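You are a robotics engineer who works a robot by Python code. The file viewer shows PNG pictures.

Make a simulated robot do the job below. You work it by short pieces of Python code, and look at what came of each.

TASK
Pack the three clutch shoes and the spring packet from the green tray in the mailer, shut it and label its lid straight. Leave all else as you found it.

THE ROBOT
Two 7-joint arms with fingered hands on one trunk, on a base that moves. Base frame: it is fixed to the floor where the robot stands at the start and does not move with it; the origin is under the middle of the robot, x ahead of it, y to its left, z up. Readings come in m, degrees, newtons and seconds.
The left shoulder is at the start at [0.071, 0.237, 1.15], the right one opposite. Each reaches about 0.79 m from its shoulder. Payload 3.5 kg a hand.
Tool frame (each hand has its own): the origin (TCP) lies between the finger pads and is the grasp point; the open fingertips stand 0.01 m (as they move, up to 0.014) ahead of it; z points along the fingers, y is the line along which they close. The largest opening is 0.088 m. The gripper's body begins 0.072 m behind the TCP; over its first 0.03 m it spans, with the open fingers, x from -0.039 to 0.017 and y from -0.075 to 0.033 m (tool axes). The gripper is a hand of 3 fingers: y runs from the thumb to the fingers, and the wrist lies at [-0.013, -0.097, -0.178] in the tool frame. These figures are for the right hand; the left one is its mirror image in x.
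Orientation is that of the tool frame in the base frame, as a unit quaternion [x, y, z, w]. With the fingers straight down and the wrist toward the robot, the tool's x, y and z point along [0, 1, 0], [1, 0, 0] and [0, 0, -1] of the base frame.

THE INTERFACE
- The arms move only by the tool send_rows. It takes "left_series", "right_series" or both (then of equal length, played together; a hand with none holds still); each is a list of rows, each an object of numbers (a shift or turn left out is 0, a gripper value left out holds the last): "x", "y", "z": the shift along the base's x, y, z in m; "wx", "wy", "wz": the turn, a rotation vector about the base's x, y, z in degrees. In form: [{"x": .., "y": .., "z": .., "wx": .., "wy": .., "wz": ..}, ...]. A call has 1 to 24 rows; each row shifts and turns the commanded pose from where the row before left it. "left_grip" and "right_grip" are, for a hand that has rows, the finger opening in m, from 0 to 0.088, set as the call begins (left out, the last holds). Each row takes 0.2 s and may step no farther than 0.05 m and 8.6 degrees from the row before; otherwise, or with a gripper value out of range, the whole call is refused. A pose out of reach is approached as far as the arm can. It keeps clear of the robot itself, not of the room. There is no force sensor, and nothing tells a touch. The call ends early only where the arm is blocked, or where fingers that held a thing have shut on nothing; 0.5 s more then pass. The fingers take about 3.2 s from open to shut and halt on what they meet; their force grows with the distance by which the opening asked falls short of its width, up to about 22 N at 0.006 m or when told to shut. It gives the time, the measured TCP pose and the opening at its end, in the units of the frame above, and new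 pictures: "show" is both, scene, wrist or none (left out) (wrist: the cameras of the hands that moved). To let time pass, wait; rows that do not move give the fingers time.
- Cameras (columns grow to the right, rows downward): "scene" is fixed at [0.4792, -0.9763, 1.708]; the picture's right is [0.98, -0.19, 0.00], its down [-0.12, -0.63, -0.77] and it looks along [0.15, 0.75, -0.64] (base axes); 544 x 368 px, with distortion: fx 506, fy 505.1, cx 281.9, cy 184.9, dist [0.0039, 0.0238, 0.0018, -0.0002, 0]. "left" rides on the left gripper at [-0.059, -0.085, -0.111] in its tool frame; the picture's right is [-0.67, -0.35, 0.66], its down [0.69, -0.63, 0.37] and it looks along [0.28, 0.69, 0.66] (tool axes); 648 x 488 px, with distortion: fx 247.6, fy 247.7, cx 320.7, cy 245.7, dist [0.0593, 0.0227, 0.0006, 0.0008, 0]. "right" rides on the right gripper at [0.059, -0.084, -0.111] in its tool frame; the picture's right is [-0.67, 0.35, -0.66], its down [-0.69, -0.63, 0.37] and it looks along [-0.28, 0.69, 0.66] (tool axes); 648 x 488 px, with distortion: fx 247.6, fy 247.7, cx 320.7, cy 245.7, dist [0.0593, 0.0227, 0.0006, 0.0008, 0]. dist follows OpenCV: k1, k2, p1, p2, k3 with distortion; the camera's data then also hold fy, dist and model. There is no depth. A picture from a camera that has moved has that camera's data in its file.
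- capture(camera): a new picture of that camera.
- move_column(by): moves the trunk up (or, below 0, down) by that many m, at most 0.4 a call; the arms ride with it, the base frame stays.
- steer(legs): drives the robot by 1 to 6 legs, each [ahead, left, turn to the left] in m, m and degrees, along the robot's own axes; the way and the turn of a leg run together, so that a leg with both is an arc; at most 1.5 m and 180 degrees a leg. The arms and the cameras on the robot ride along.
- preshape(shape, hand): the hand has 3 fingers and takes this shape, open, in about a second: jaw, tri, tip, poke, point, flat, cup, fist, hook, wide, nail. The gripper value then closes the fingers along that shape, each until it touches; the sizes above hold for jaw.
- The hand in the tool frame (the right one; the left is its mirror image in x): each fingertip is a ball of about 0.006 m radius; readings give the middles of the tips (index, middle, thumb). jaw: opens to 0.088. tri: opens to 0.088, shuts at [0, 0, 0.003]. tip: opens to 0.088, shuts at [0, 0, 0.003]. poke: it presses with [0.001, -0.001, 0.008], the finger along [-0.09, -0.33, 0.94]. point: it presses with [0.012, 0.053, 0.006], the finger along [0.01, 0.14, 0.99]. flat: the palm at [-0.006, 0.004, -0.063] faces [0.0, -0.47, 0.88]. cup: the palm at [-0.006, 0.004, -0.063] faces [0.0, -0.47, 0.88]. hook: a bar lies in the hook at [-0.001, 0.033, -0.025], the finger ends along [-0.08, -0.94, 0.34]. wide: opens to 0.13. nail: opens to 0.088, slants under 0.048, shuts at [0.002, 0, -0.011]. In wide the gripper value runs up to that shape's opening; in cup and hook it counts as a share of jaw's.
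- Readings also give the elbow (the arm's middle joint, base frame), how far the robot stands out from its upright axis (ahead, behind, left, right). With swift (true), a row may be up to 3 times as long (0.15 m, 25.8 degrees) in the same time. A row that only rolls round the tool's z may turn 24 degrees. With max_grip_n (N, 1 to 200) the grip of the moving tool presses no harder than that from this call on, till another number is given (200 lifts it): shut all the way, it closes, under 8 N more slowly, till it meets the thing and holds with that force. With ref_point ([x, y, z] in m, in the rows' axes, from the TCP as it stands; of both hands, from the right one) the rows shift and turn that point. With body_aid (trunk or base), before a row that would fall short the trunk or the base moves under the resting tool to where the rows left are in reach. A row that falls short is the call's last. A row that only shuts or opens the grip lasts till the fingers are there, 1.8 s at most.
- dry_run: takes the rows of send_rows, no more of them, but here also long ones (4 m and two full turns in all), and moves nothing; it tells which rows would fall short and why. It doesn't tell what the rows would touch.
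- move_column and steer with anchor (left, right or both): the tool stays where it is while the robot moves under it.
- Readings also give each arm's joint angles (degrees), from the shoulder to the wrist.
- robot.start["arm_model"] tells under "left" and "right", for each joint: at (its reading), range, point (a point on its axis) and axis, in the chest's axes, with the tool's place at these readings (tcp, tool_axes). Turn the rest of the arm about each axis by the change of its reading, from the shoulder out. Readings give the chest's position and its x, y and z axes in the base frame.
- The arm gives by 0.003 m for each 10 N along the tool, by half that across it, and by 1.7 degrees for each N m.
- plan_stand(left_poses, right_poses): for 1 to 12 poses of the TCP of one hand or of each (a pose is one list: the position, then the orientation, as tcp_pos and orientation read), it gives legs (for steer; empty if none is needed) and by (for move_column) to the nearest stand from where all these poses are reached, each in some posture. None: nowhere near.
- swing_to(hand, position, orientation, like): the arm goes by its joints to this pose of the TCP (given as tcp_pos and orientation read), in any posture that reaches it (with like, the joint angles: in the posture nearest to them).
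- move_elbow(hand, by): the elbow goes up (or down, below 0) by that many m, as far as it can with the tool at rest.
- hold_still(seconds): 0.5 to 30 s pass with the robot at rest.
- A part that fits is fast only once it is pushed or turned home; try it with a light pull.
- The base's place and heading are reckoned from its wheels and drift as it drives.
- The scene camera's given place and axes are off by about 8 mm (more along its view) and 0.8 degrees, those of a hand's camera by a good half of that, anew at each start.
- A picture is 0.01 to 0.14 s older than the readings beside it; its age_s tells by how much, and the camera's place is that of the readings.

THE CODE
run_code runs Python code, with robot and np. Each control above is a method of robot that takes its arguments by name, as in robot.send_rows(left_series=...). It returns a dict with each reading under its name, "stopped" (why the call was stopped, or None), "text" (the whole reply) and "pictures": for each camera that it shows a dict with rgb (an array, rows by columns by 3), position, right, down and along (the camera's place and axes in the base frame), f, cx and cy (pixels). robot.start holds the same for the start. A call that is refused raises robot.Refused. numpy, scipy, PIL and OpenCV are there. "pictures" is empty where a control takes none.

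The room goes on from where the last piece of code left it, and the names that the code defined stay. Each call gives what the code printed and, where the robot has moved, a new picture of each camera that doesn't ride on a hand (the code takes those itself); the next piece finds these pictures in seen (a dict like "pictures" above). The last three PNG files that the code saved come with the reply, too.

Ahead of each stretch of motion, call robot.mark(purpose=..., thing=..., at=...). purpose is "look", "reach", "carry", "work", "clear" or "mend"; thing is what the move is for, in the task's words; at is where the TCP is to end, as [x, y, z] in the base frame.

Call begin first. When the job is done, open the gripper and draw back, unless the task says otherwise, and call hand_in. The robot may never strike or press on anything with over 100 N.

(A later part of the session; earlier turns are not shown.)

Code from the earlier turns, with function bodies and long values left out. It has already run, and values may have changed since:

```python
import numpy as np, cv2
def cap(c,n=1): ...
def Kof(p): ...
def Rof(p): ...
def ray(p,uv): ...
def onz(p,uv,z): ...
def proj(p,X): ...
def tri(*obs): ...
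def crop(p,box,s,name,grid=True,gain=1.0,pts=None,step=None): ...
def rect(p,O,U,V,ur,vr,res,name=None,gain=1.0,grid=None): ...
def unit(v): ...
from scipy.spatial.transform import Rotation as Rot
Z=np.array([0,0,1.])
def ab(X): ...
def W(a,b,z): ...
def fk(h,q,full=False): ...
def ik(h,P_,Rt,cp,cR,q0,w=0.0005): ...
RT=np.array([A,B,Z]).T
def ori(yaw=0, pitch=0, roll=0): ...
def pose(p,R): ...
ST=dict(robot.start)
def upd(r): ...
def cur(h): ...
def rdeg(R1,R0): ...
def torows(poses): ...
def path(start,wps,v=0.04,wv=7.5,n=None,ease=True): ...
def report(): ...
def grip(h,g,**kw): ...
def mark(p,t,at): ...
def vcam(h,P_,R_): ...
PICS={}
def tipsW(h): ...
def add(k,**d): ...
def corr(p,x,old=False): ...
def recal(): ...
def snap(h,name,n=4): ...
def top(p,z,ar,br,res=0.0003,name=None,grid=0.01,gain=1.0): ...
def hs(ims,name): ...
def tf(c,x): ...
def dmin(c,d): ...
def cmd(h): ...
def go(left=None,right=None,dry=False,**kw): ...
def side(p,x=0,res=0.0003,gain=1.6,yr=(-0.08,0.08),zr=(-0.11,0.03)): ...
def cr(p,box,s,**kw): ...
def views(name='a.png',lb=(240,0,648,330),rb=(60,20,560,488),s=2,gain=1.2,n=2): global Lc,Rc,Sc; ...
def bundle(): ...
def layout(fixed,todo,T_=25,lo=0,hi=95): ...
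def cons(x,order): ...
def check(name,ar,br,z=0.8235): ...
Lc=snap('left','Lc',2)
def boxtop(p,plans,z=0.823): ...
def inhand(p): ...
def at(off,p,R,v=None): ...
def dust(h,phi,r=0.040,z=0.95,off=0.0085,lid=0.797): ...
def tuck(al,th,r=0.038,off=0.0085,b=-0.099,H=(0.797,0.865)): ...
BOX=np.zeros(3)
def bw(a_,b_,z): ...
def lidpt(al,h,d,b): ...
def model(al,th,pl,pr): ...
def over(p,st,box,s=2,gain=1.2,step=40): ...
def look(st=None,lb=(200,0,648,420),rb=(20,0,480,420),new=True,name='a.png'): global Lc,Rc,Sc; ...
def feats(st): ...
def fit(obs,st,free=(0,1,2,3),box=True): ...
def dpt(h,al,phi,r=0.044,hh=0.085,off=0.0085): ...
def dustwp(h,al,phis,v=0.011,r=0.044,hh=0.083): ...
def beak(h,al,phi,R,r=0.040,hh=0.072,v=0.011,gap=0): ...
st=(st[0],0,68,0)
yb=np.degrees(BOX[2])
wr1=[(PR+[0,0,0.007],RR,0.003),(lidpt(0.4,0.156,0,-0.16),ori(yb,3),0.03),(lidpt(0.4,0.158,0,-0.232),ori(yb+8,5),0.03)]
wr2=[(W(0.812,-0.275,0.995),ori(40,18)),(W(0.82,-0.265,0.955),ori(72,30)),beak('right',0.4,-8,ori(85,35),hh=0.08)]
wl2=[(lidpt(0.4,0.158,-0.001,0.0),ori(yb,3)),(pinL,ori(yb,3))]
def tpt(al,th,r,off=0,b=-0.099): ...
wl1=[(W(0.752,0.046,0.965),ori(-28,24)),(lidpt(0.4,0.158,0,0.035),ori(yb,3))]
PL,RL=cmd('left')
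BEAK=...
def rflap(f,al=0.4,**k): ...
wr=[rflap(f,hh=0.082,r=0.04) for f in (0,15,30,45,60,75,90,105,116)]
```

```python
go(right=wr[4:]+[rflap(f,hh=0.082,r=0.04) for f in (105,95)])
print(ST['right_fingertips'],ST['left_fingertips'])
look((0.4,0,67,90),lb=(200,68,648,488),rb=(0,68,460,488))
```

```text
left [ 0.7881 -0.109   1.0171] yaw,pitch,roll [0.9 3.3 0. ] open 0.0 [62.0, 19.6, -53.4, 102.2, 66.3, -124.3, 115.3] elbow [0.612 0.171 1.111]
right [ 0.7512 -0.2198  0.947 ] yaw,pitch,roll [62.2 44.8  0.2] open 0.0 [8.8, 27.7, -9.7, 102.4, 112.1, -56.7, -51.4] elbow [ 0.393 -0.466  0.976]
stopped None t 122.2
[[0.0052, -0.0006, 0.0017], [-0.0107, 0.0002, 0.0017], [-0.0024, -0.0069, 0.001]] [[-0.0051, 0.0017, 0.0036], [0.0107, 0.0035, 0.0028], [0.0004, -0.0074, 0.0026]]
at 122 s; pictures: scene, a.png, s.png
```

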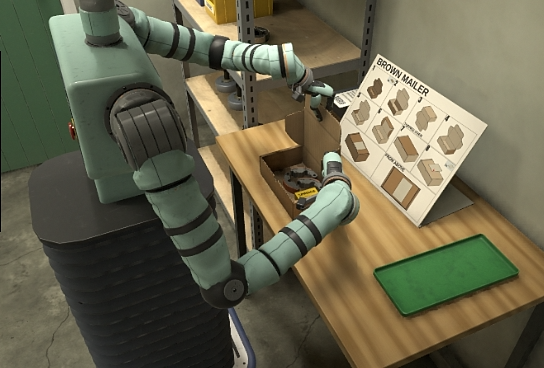

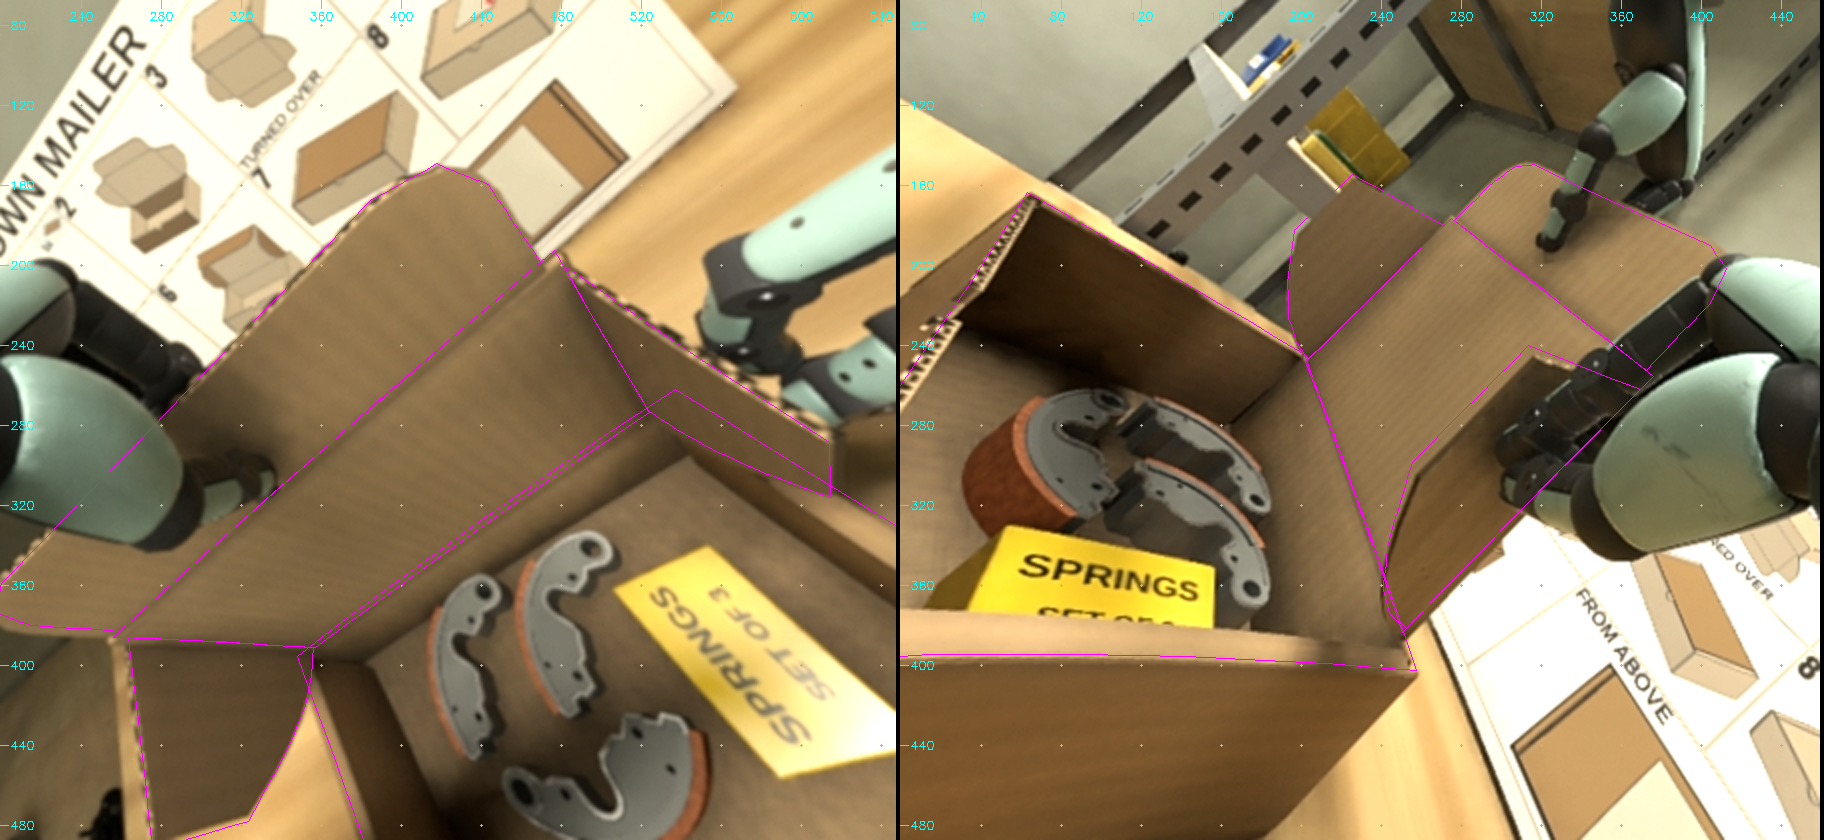

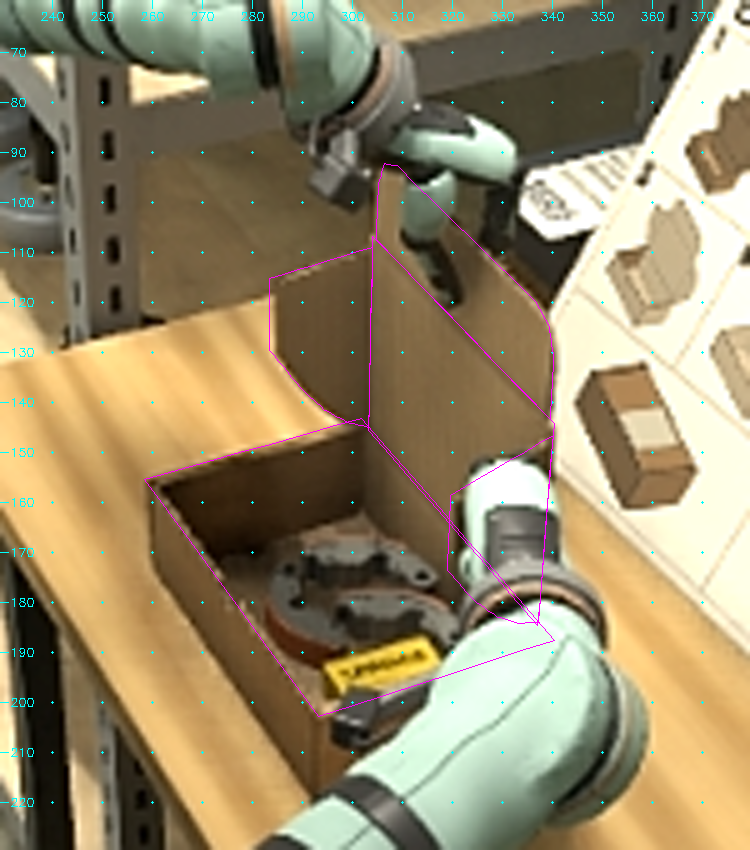

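```python
PO=np.array([0,-0.002,0.003])
def lp(al,th,pit,dz=0): 
    return at(PO,tpt(al,th,0.0205,off=-0.001)-[0,0,dz],ori(yb,pit))
print(ab(lp(0.4,0,3)[0]),ab(cmd('left')[0]))
wl=[lp(0.4,t,3+t*0.88,0.003) for t in np.arange(7.5,91,7.5)]
go(left=wl,raw=True,dry=True)
mark('work','mailer: front flap of the lid',wl[-1][0])
go(left=wl[:6],raw=True)
print(ST['right_fingertips'],ST['left_fingertips'])
look((0.4,45,67,88),lb=(200,68,648,488),rb=(0,68,460,488))
```

```text
[ 0.7888 -0.1082  1.0176] [ 0.7889 -0.1084  1.0123]
12 rows; every row is in reach
left fingertips at the last pose, as now bent (base frame): [[0.774, 0.062, 0.994], [0.77, 0.078, 0.995], [0.771, 0.066, 0.985]]
left [ 0.7689 -0.1083  1.014 ] yaw,pitch,roll [ 1.3 42.5 -0.1] open 0.0 [57.3, 22.1, -77.4, 113.0, 19.9, -124.5, 132.2] elbow [0.596 0.187 1.078]
right [ 0.7508 -0.2198  0.9467] yaw,pitch,roll [62.  44.9  0.1] open 0.0 [8.9, 27.6, -9.7, 102.1, 112.2, -56.8, -51.6] elbow [ 0.394 -0.468  0.975]
stopped None t 123.8
[[0.005, -0.0015, 0.0018], [-0.0107, 0.0002, 0.0017], [-0.0024, -0.0069, 0.001]] [[-0.0064, 0.0021, 0.0042], [0.0105, 0.0042, 0.0034], [-0.0003, -0.006, 0.001]]
at 124 s; pictures: scene, a.png, s.png
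```

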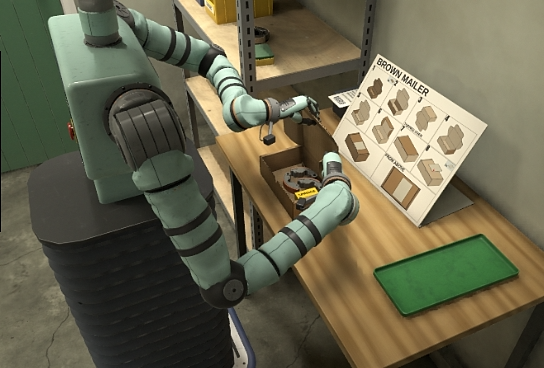

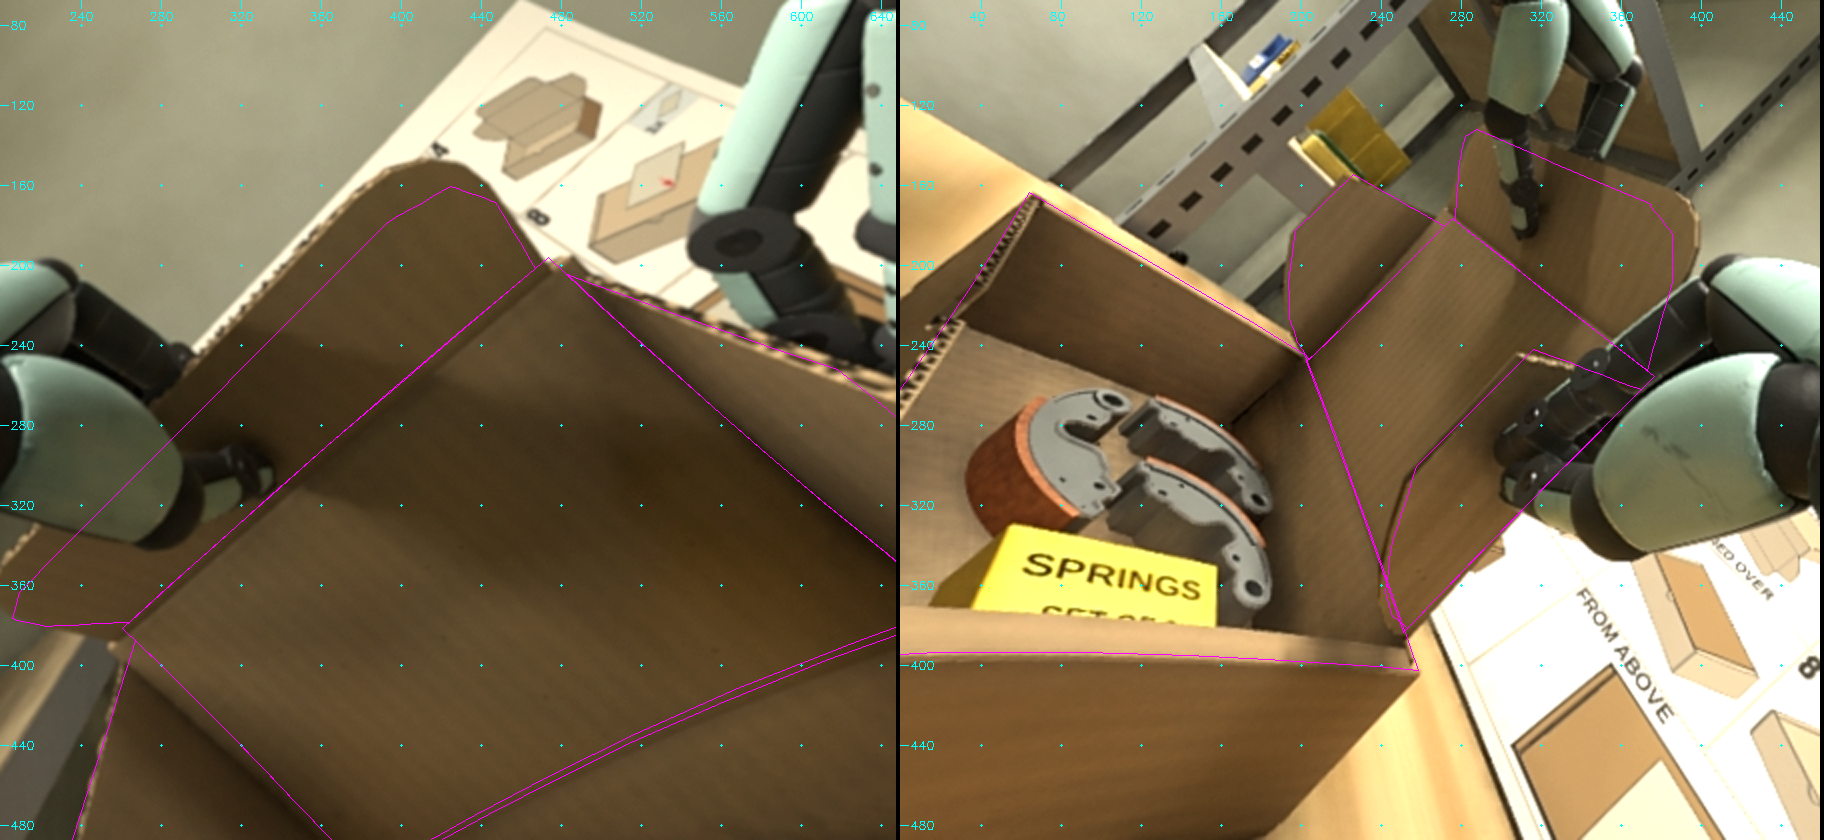

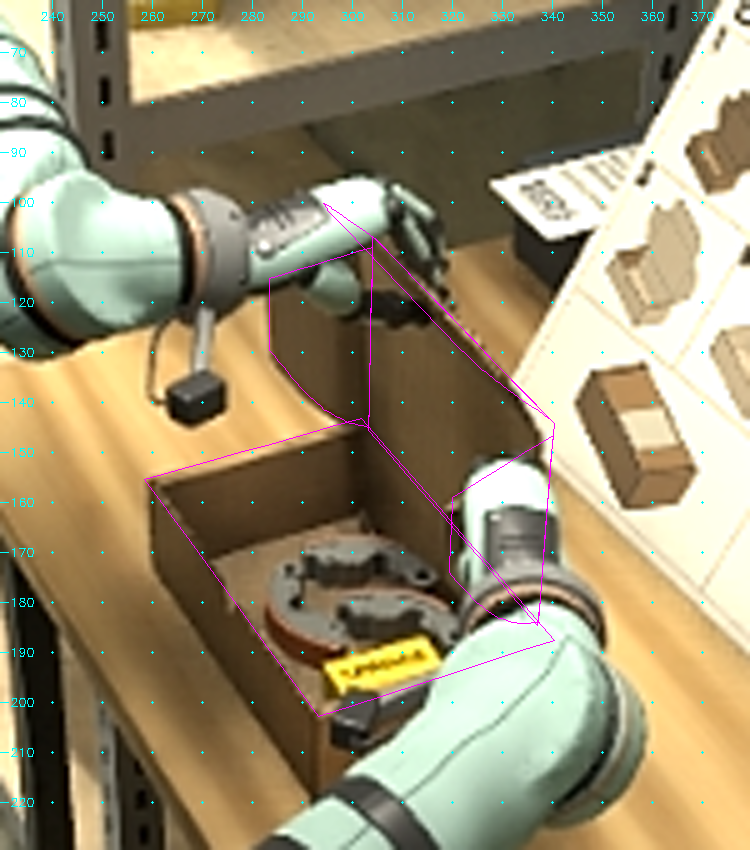

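```python
go(left=wl[6:],raw=True)
print(ST['right_fingertips'],ST['left_fingertips'])
look((2,75,67,88),lb=(200,68,648,488),rb=(0,68,460,488))
```

```text
left [ 0.7619 -0.1096  0.9971] yaw,pitch,roll [ 0.9 82.7 -0.3] open 0.0 [51.6, 15.4, -94.0, 88.1, -22.0, -130.5, 153.5] elbow [0.567 0.163 1.041]
right [ 0.751  -0.2195  0.9467] yaw,pitch,roll [61.9 44.9  0.2] open 0.0 [8.9, 27.6, -9.7, 102.0, 112.2, -56.8, -51.7] elbow [ 0.395 -0.47   0.974]
stopped None t 125.4
[[0.0058, -0.0004, 0.0035], [-0.0107, 0.0002, 0.0017], [-0.0024, -0.0069, 0.001]] [[-0.0065, 0.0047, 0.0044], [0.0106, 0.0049, 0.0044], [0.0004, -0.0045, 0.0]]
at 125 s; pictures: scene, a.png, s.png
```

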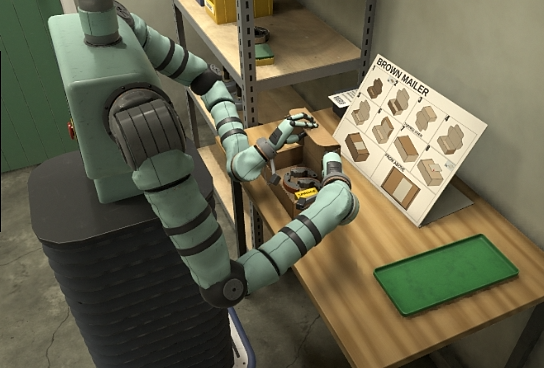

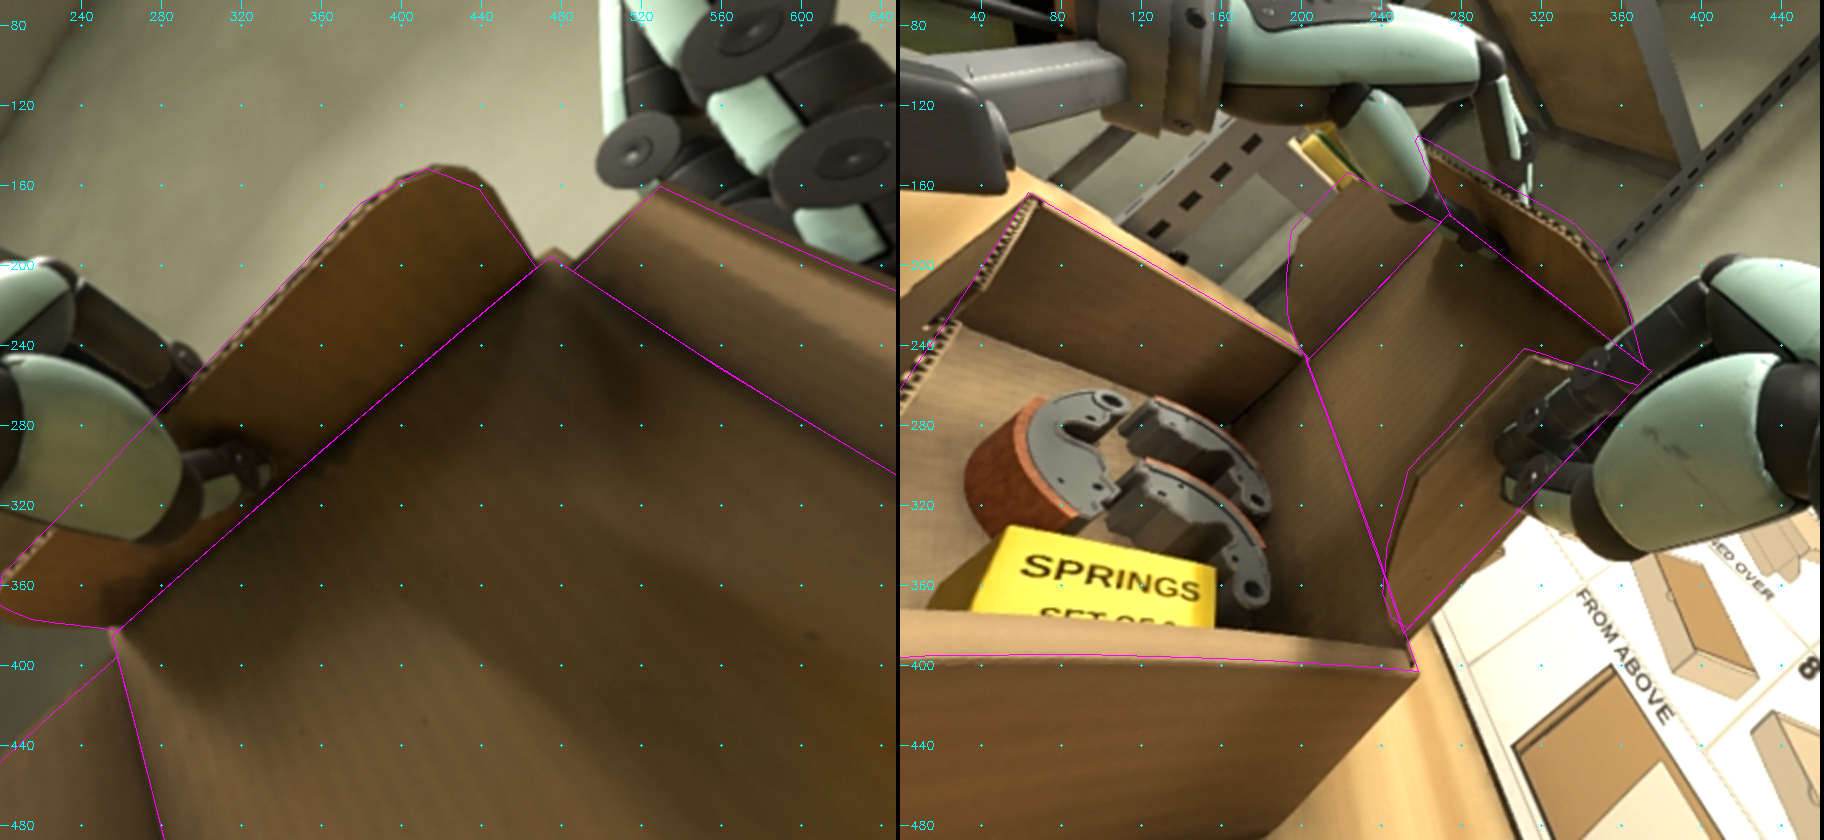

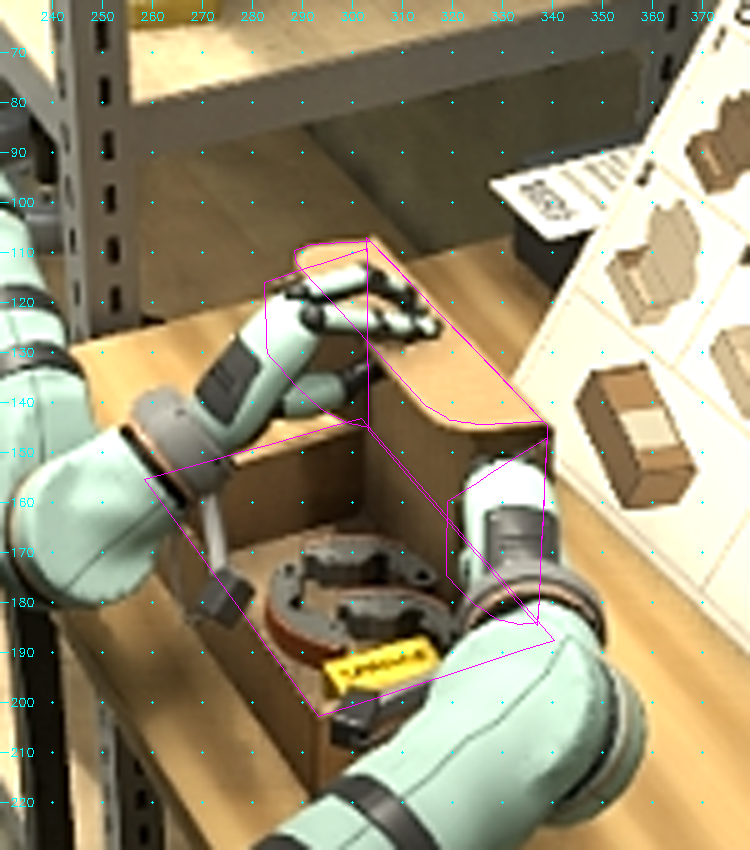

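```python
PR,RR=cmd('right');PL,RL=cmd('left')
def lp2(al,th,pit,dz=0.0015): return at(PO,tpt(al,th,0.0225,off=-0.001)-[0,0,dz],ori(yb,pit))
print(ab(PL),ab(lp2(1,80,82)[0]))
als=[3,7,11,15,19,23,25]
wl=[lp2(a_,80-(a_-1)*1.3,82-(a_-1)*0.3,0.004-0.0001*a_) for a_ in als]
wr=[(PR+lidpt(a_,0.092,0.028,-0.195+0.002*a_/25)-lidpt(1,0.092,0.028,-0.195),RR) for a_ in als]
go(left=wl,right=wr,raw=True,dry=True)
mark('work','mailer lid',wl[-1][0])
go(left=wl[:4],right=wr[:4],raw=True)
print(ST['right_fingertips'],ST['left_fingertips'])
look((15,62,67,90),lb=(200,68,648,488),rb=(0,68,460,488))
```

```text
[ 0.765  -0.109   0.9923] [ 0.7616 -0.1087  0.9974]
7 rows; every row is in reach
left fingertips at the last pose, as now bent (base frame): [[0.723, 0.048, 0.992], [0.719, 0.065, 0.992], [0.717, 0.053, 0.984]]
right fingertips at the last pose, as now bent (base frame): [[0.742, -0.049, 0.924], [0.757, -0.053, 0.926], [0.748, -0.057, 0.921]]
left [ 0.7312 -0.1093  0.9965] yaw,pitch,roll [ 0.9 78.  -0.2] open 0.0 [48.6, 16.6, -93.7, 96.7, -21.1, -132.4, 148.1] elbow [0.557 0.17  1.032]
right [ 0.7312 -0.22    0.9373] yaw,pitch,roll [62.  44.8  0.1] open 0.0 [4.8, 27.3, -9.8, 105.1, 111.7, -56.3, -53.1] elbow [ 0.373 -0.471  0.97 ]
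stopped None t 126.5
[[0.0049, -0.0006, 0.0024], [-0.0107, 0.0002, 0.0017], [-0.0024, -0.0069, 0.001]] [[-0.0056, 0.005, 0.0043], [0.0106, 0.0049, 0.0044], [0.0002, -0.0042, 0.0005]]
at 127 s; pictures: scene, a.png, s.png
```

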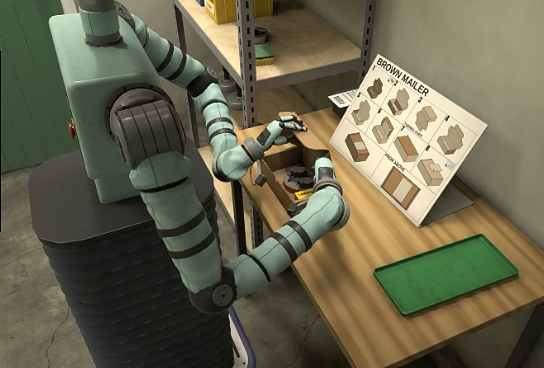

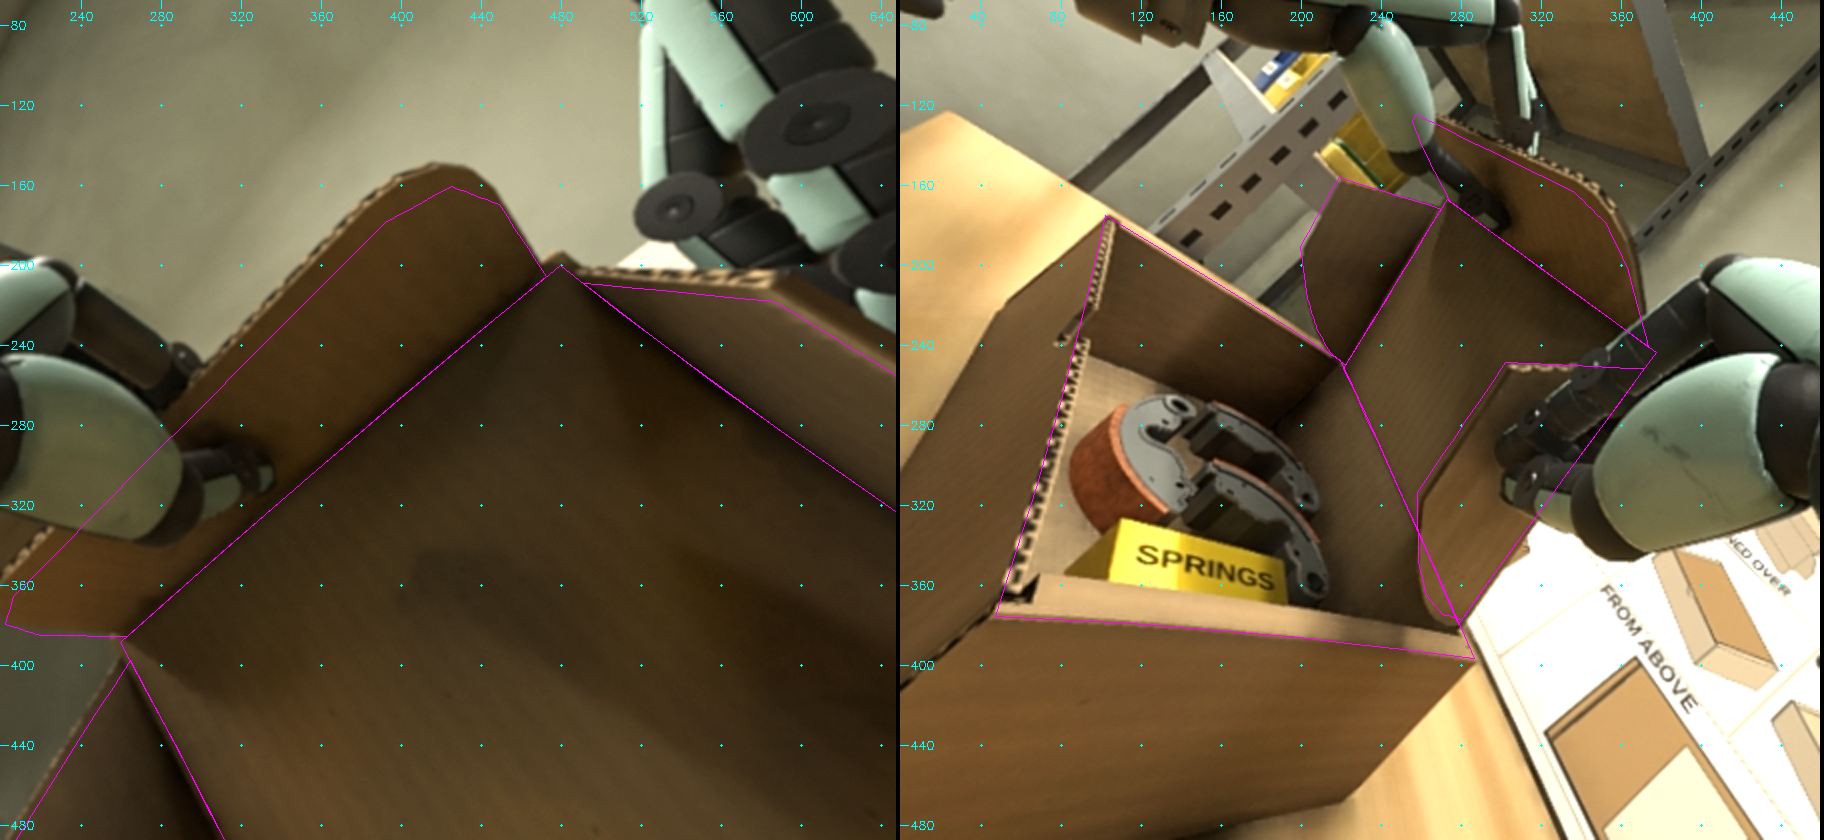

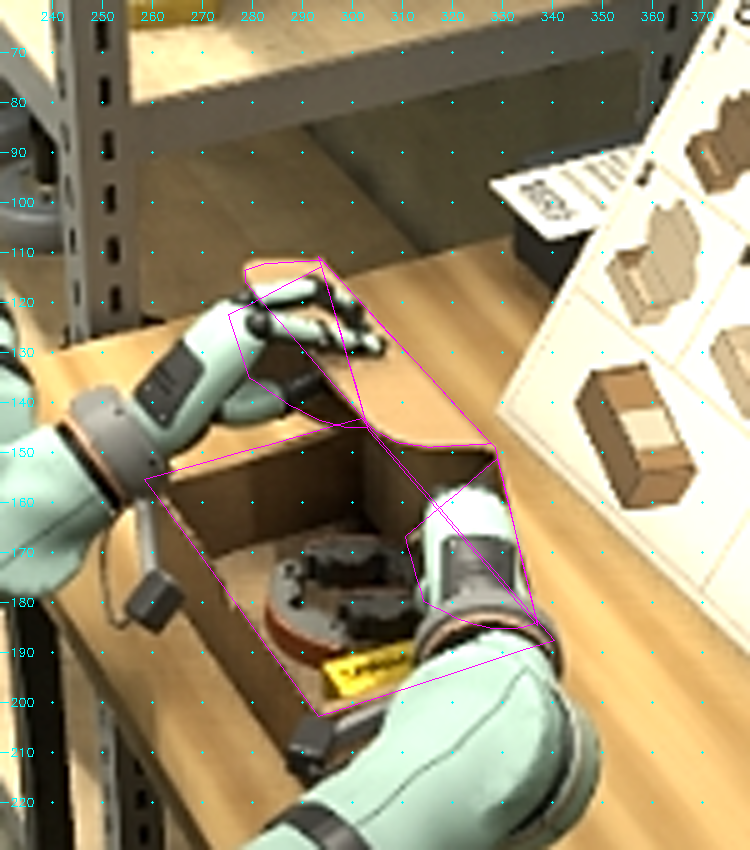

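```python
def tipL(a_):
    th=max(80-(a_-1)*1.3,47);return lp2(a_,th,min(a_+th+1.5,80),0.003)
def tipR(a_): return (PR+lidpt(a_,0.092,0.028,-0.195+0.003*min(a_/25,1))-lidpt(1,0.092,0.028,-0.195),RR)
als=[19,23,26,29]
go(left=[tipL(a_) for a_ in als],right=[tipR(a_) for a_ in als],raw=True)
print(ST['right_fingertips'],ST['left_fingertips'])
look((29,45,67,92),lb=(200,68,648,488),rb=(0,68,460,488))
hs([over(Rc,(29,45,67,92),(150,140,300,290),5,1.8,20),over(Sc,(29,45,67,92),(255,110,315,170),12,1.8,10)],'s.png')
```

```text
left [ 0.7039 -0.1081  0.985 ] yaw,pitch,roll [ 1.6 77.6 -0.1] open 0.0 [44.5, 15.5, -94.5, 97.7, -23.6, -134.7, 147.4] elbow [0.54  0.171 1.016]
right [ 0.7124 -0.2174  0.9222] yaw,pitch,roll [62.  44.8  0.1] open 0.0 [1.4, 26.3, -9.9, 106.1, 112.0, -56.3, -56.0] elbow [ 0.354 -0.463  0.966]
stopped None t 128.1
[[0.0063, -0.0017, 0.0019], [-0.0107, 0.0002, 0.0017], [-0.0024, -0.0069, 0.001]] [[-0.0056, 0.005, 0.0043], [0.0106, 0.0049, 0.0044], [0.0002, -0.0042, 0.0005]]
at 128 s; pictures: scene, a.png, s.png
```

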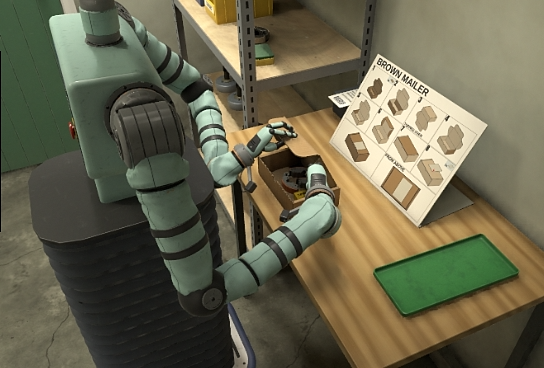

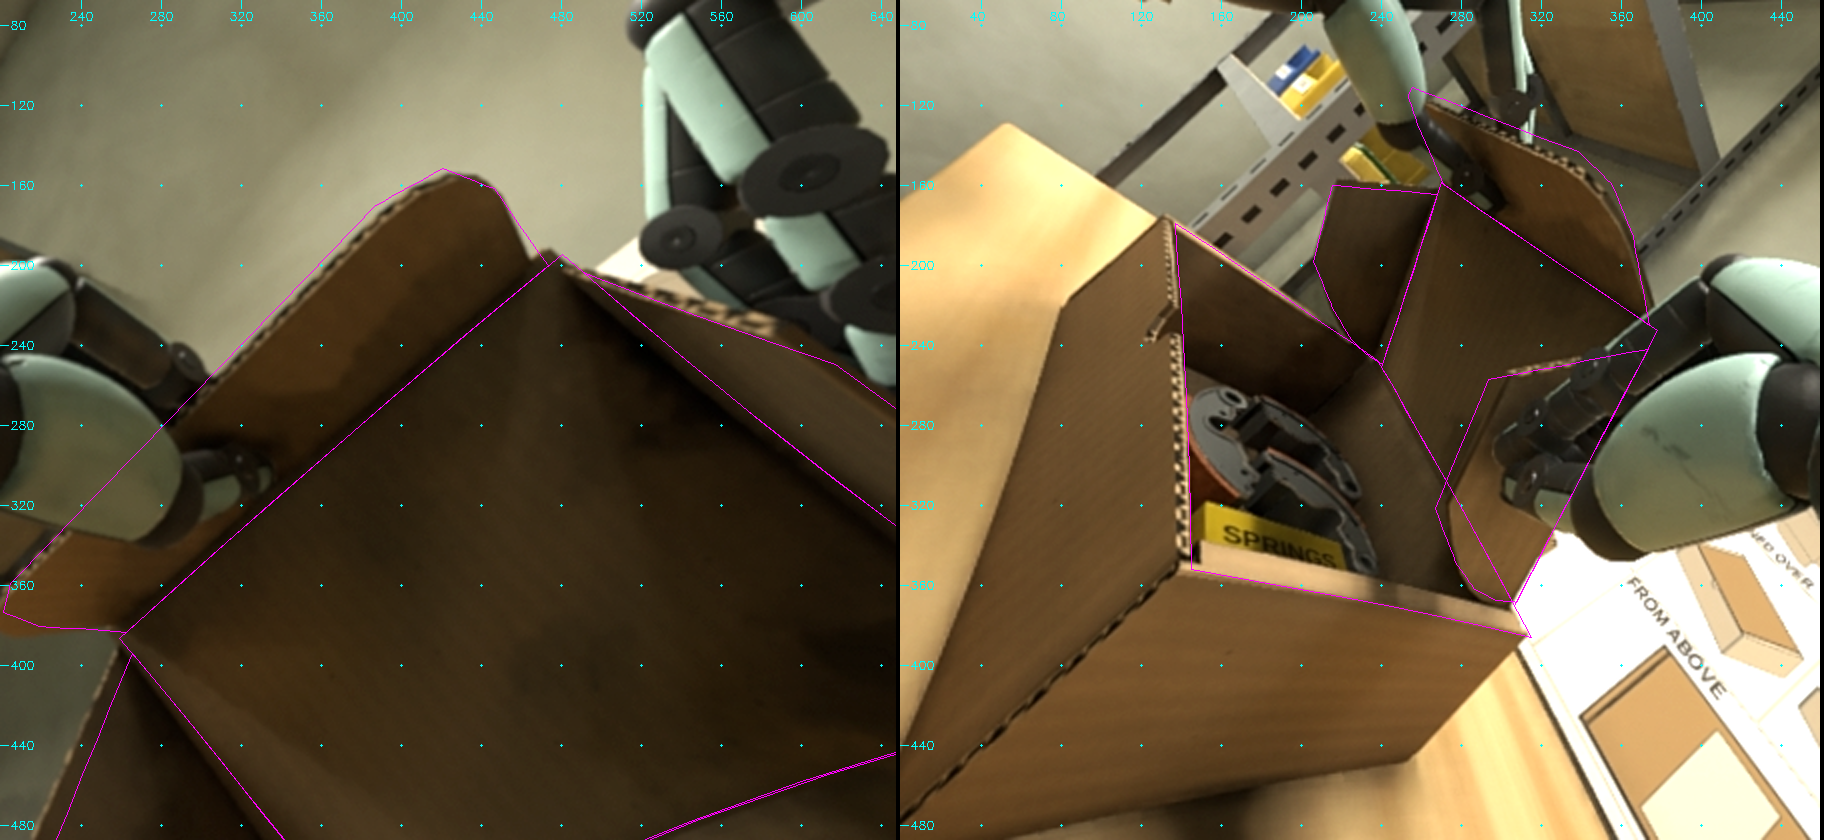

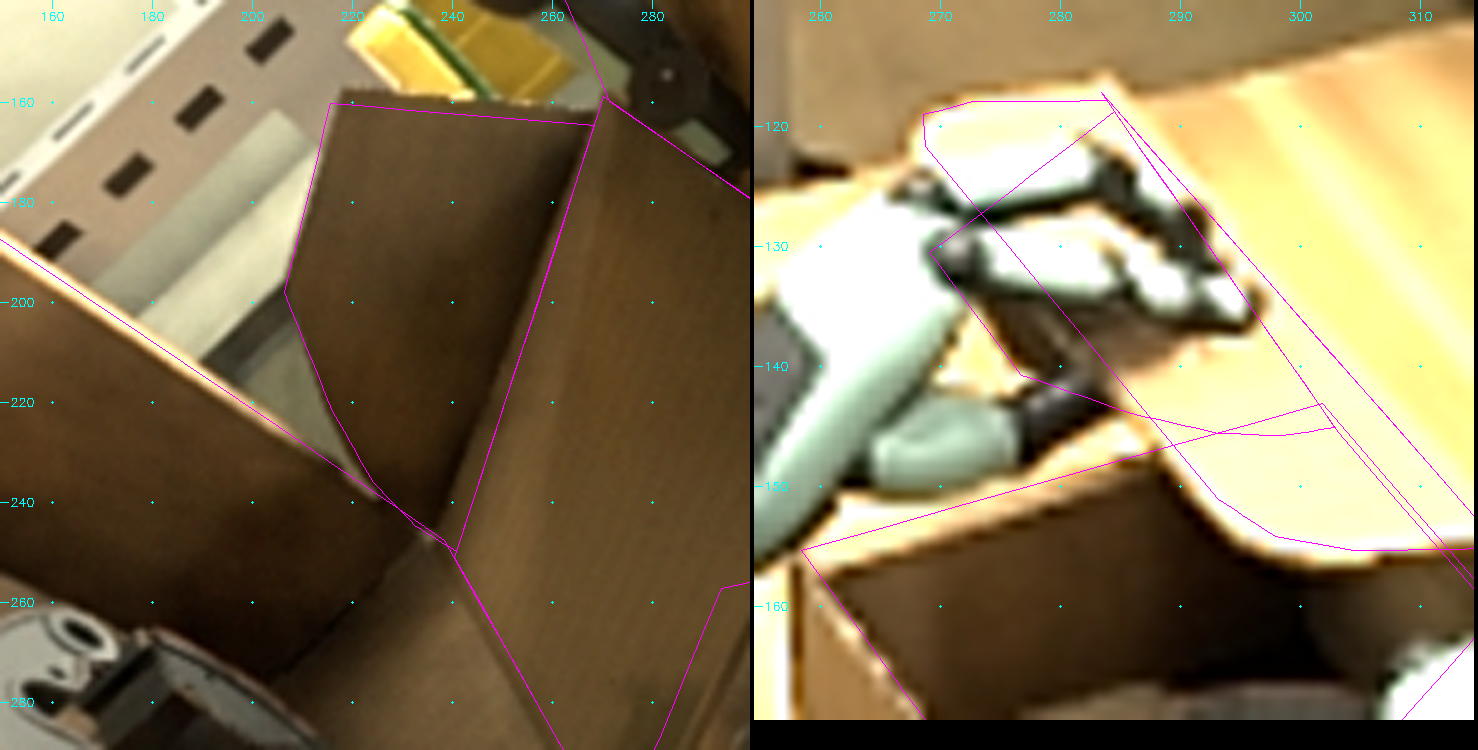

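```python
PL,RL=cmd('left')
wl=[(PL+W(0,0.001,0.004),ori(1,72),0.002),(W(0.695,-0.06,1.005),ori(-5,62)),(W(0.698,0.005,1.0),ori(-22,50)),(W(0.715,0.04,0.955),ori(-42,36))]
go(left=wl,dry=True)
mark('reach','mailer: left side flap of the lid',W(0.725,0.01,0.93))
grip('left',0.024)
go(left=wl[1:])
look((18,43,67,85),lb=(200,68,648,488),rb=(0,68,460,488))
```

```text
11 rows; every row is in reach
left fingertips at the last pose, as now bent (base frame): [[0.69, 0.192, 0.955], [0.699, 0.207, 0.955], [0.685, 0.202, 0.952]]
opening 0.0252 [[-0.0047, 0.0203, 0.0045], [0.009, 0.0196, 0.0032], [-0.0001, -0.0189, 0.003]] None
left [0.7154 0.0414 0.956 ] yaw,pitch,roll [-41.8  36.2   0.1] open 0.0223 [77.2, 68.9, -119.5, 126.3, -41.7, -52.6, 148.2] elbow [0.546 0.369 1.248]
right [ 0.713  -0.2178  0.9214] yaw,pitch,roll [62.  44.9  0.2] open 0.0 [1.4, 26.4, -9.9, 106.3, 111.9, -56.2, -55.8] elbow [ 0.354 -0.465  0.963]
stopped None t 132.4
at 132 s; pictures: scene, a.png, s.png
```

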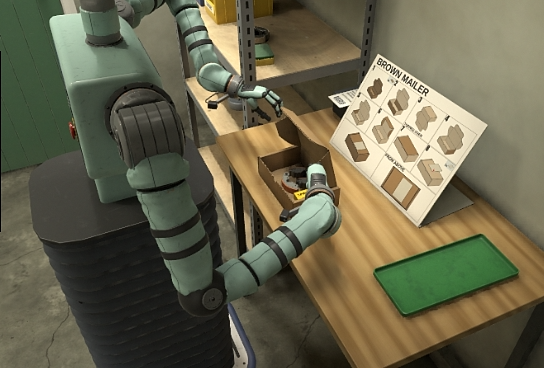

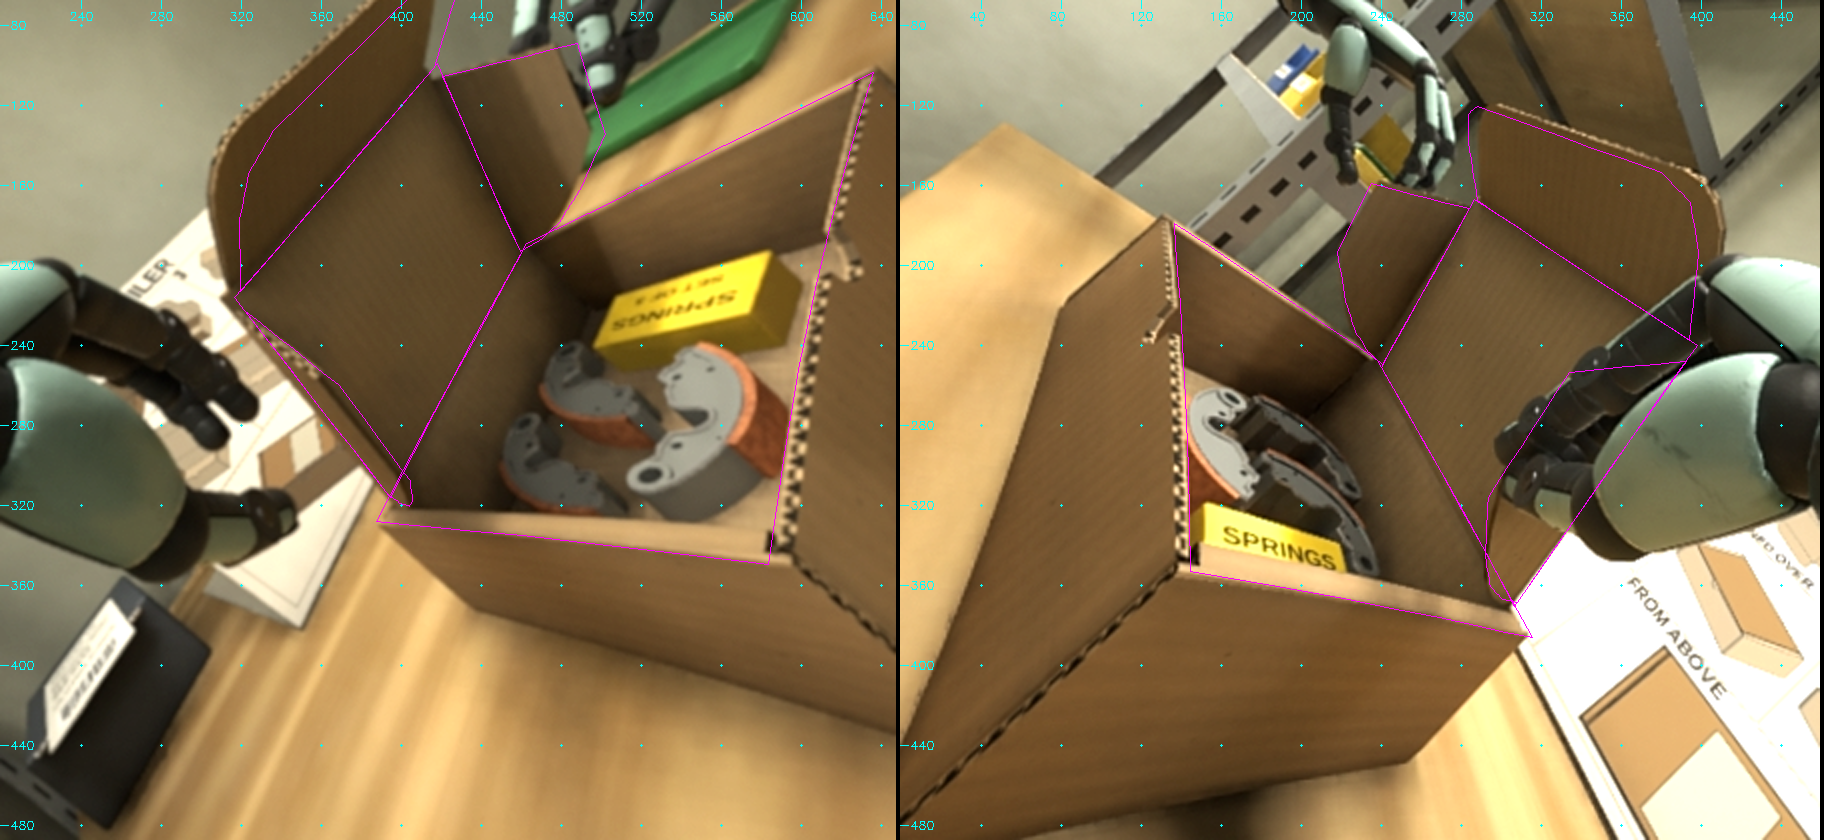

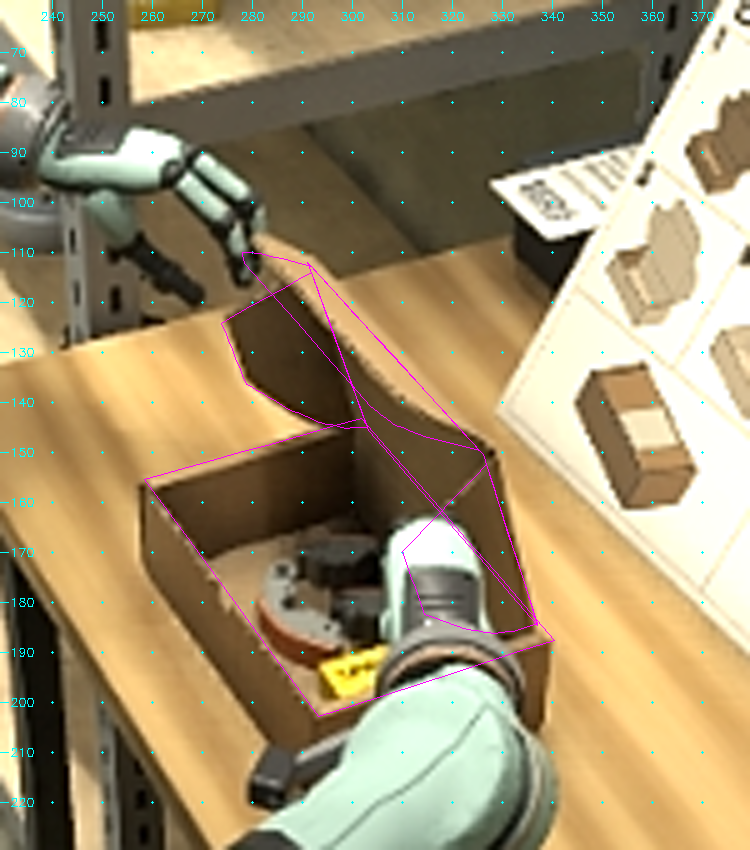

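```python
PICS['L19']=Lc
st=fit([(Sc,'FL',(257.7,156.3)),(Sc,'BR',(339,187.3)),(Rc,'FL',(132,175)),(Rc,'FR',(138,351)),(Rc,'BR',(311,386)),(Rc,'BRb',(252,448)),(Rc,'FLb',(80,222)),(Lc,'FL',(594,348)),(Lc,'FR',(636,102)),(Lc,'BL',(391,328)),(Lc,'BLb',(436,372)),
(Lc,'lidL',(319,213)),(Lc,'lidR',(415,105)),(Rc,'lidL',(289,167)),(Rc,'dL',(238,161)),(Lc,'dL',(359,256)),(Lc,'dR',(478,93)),(Lc,'dR2',(495,131))],(17,33,67,90),free=(0,2,3))
yb=np.degrees(BOX[2])
def corner(al,th,da,db=0.045,lift=0,out=0,r=0.025,hd=-55,span=0.083,v=0.012):
    F=tpt(al,th,r,off=0.0085+lift,b=0.001-db+out)
    y=np.array([da,-db,np.sqrt(span**2-da**2-db**2)])/span
    zh=np.array([np.cos(np.radians(hd)),np.sin(np.radians(hd)),0]);z=unit(zh-Z*(zh@y)/y[2])
    R=RT@Rot.from_euler('z',yb,degrees=True).as_matrix()@np.array([np.cross(y,z),y,z]).T
    return at(np.array([0,span/2,0.0025]),F,R,v)
def lidco(X,al):
    o=lidpt(al,0,0,0);return np.array([(X-o)@(lidpt(al,1,0,0)-o),(X-o)@(lidpt(al,0,1,0)-o),(X-o)@(lidpt(al,0,0,1)-o)])
w1=[corner(st[0],33,0.0,lift=0.012,out=0.045,v=0.02),corner(st[0],33,0.0,lift=0.008,out=0.0,v=0.012)]
seq=[(20,38,-0.002),(26,41,-0.006),(34,44,-0.013),(42,47,-0.02),(50,50,-0.027),(56,51,-0.033)]
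w2=[corner(*s_) for s_ in seq]
for w,a_ in zip(w1+w2,[st[0]]*2+[s_[0] for s_ in seq]): print(ab(w[0]),lidco(w[0]+w[1]@[0,-0.0415,0.002],a_),'thumb z',(w[0]+w[1]@[0,-0.0415,0.002])[2].round(3),'wrist',ab(w[0]+w[1]@[0.013,-0.097,-0.178]))
go(left=w1+w2,dry=True);look(st,new=False,lb=(200,68,648,488),rb=(0,68,460,488))
print([lidco(t,st[0]) for t in tipsW('right')],lidco(cur('right')[0]+cur('right')[1]@BEAK[4,:3],st[0]))
```

```text
box shift [-0.0111 -0.0103] turn 1.4 lid,tuck,L,R [14.5 33.  65.6 93.2] res [0.6 0.8 2.  2.9 3.1 3.3 1.4 3.2 5.  1.7 1.  7.3 3.6 1.6 3.5 1.9 0.9 5.5]
[0.7451 0.0156 0.9882] [0.0939 0.0141 0.0464] thumb z 0.952 wrist [0.6614 0.2007 0.9934]
[ 0.7435 -0.0294  0.9852] [0.0917 0.0175 0.0014] thumb z 0.949 wrist [0.6598 0.1556 0.9905]
[ 0.7234 -0.0299  0.973 ] [0.088  0.0308 0.0014] thumb z 0.937 wrist [0.6414 0.1559 0.9765]
[ 0.7099 -0.0302  0.9649] [0.0887 0.0352 0.0014] thumb z 0.929 wrist [0.6314 0.1571 0.9652]
[ 0.6948 -0.0305  0.9522] [0.0891 0.0389 0.0014] thumb z 0.917 wrist [0.6224 0.1592 0.9476]
[ 0.682  -0.0308  0.9373] [0.0895 0.0424 0.0014] thumb z 0.903 wrist [0.6157 0.161  0.9286]
[ 0.6717 -0.031   0.9206] [0.0899 0.0456 0.0014] thumb z 0.888 wrist [0.6116 0.1626 0.9087]
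[ 0.6663 -0.0312  0.9079] [0.0899 0.0466 0.0014] thumb z 0.877 wrist [0.6115 0.164  0.894 ]
20 rows; every row is in reach
left fingertips at the last pose, as now bent (base frame): [[0.652, 0.103, 0.918], [0.66, 0.11, 0.926], [0.663, 0.129, 0.893]]
[array([ 0.073 ,  0.0639, -0.2032]), array([ 0.0701,  0.0501, -0.2113]), array([ 0.0683,  0.0609, -0.212 ])] [ 0.082   0.0437 -0.2041]
at 132 s; pictures: scene, a.png, s.png
```

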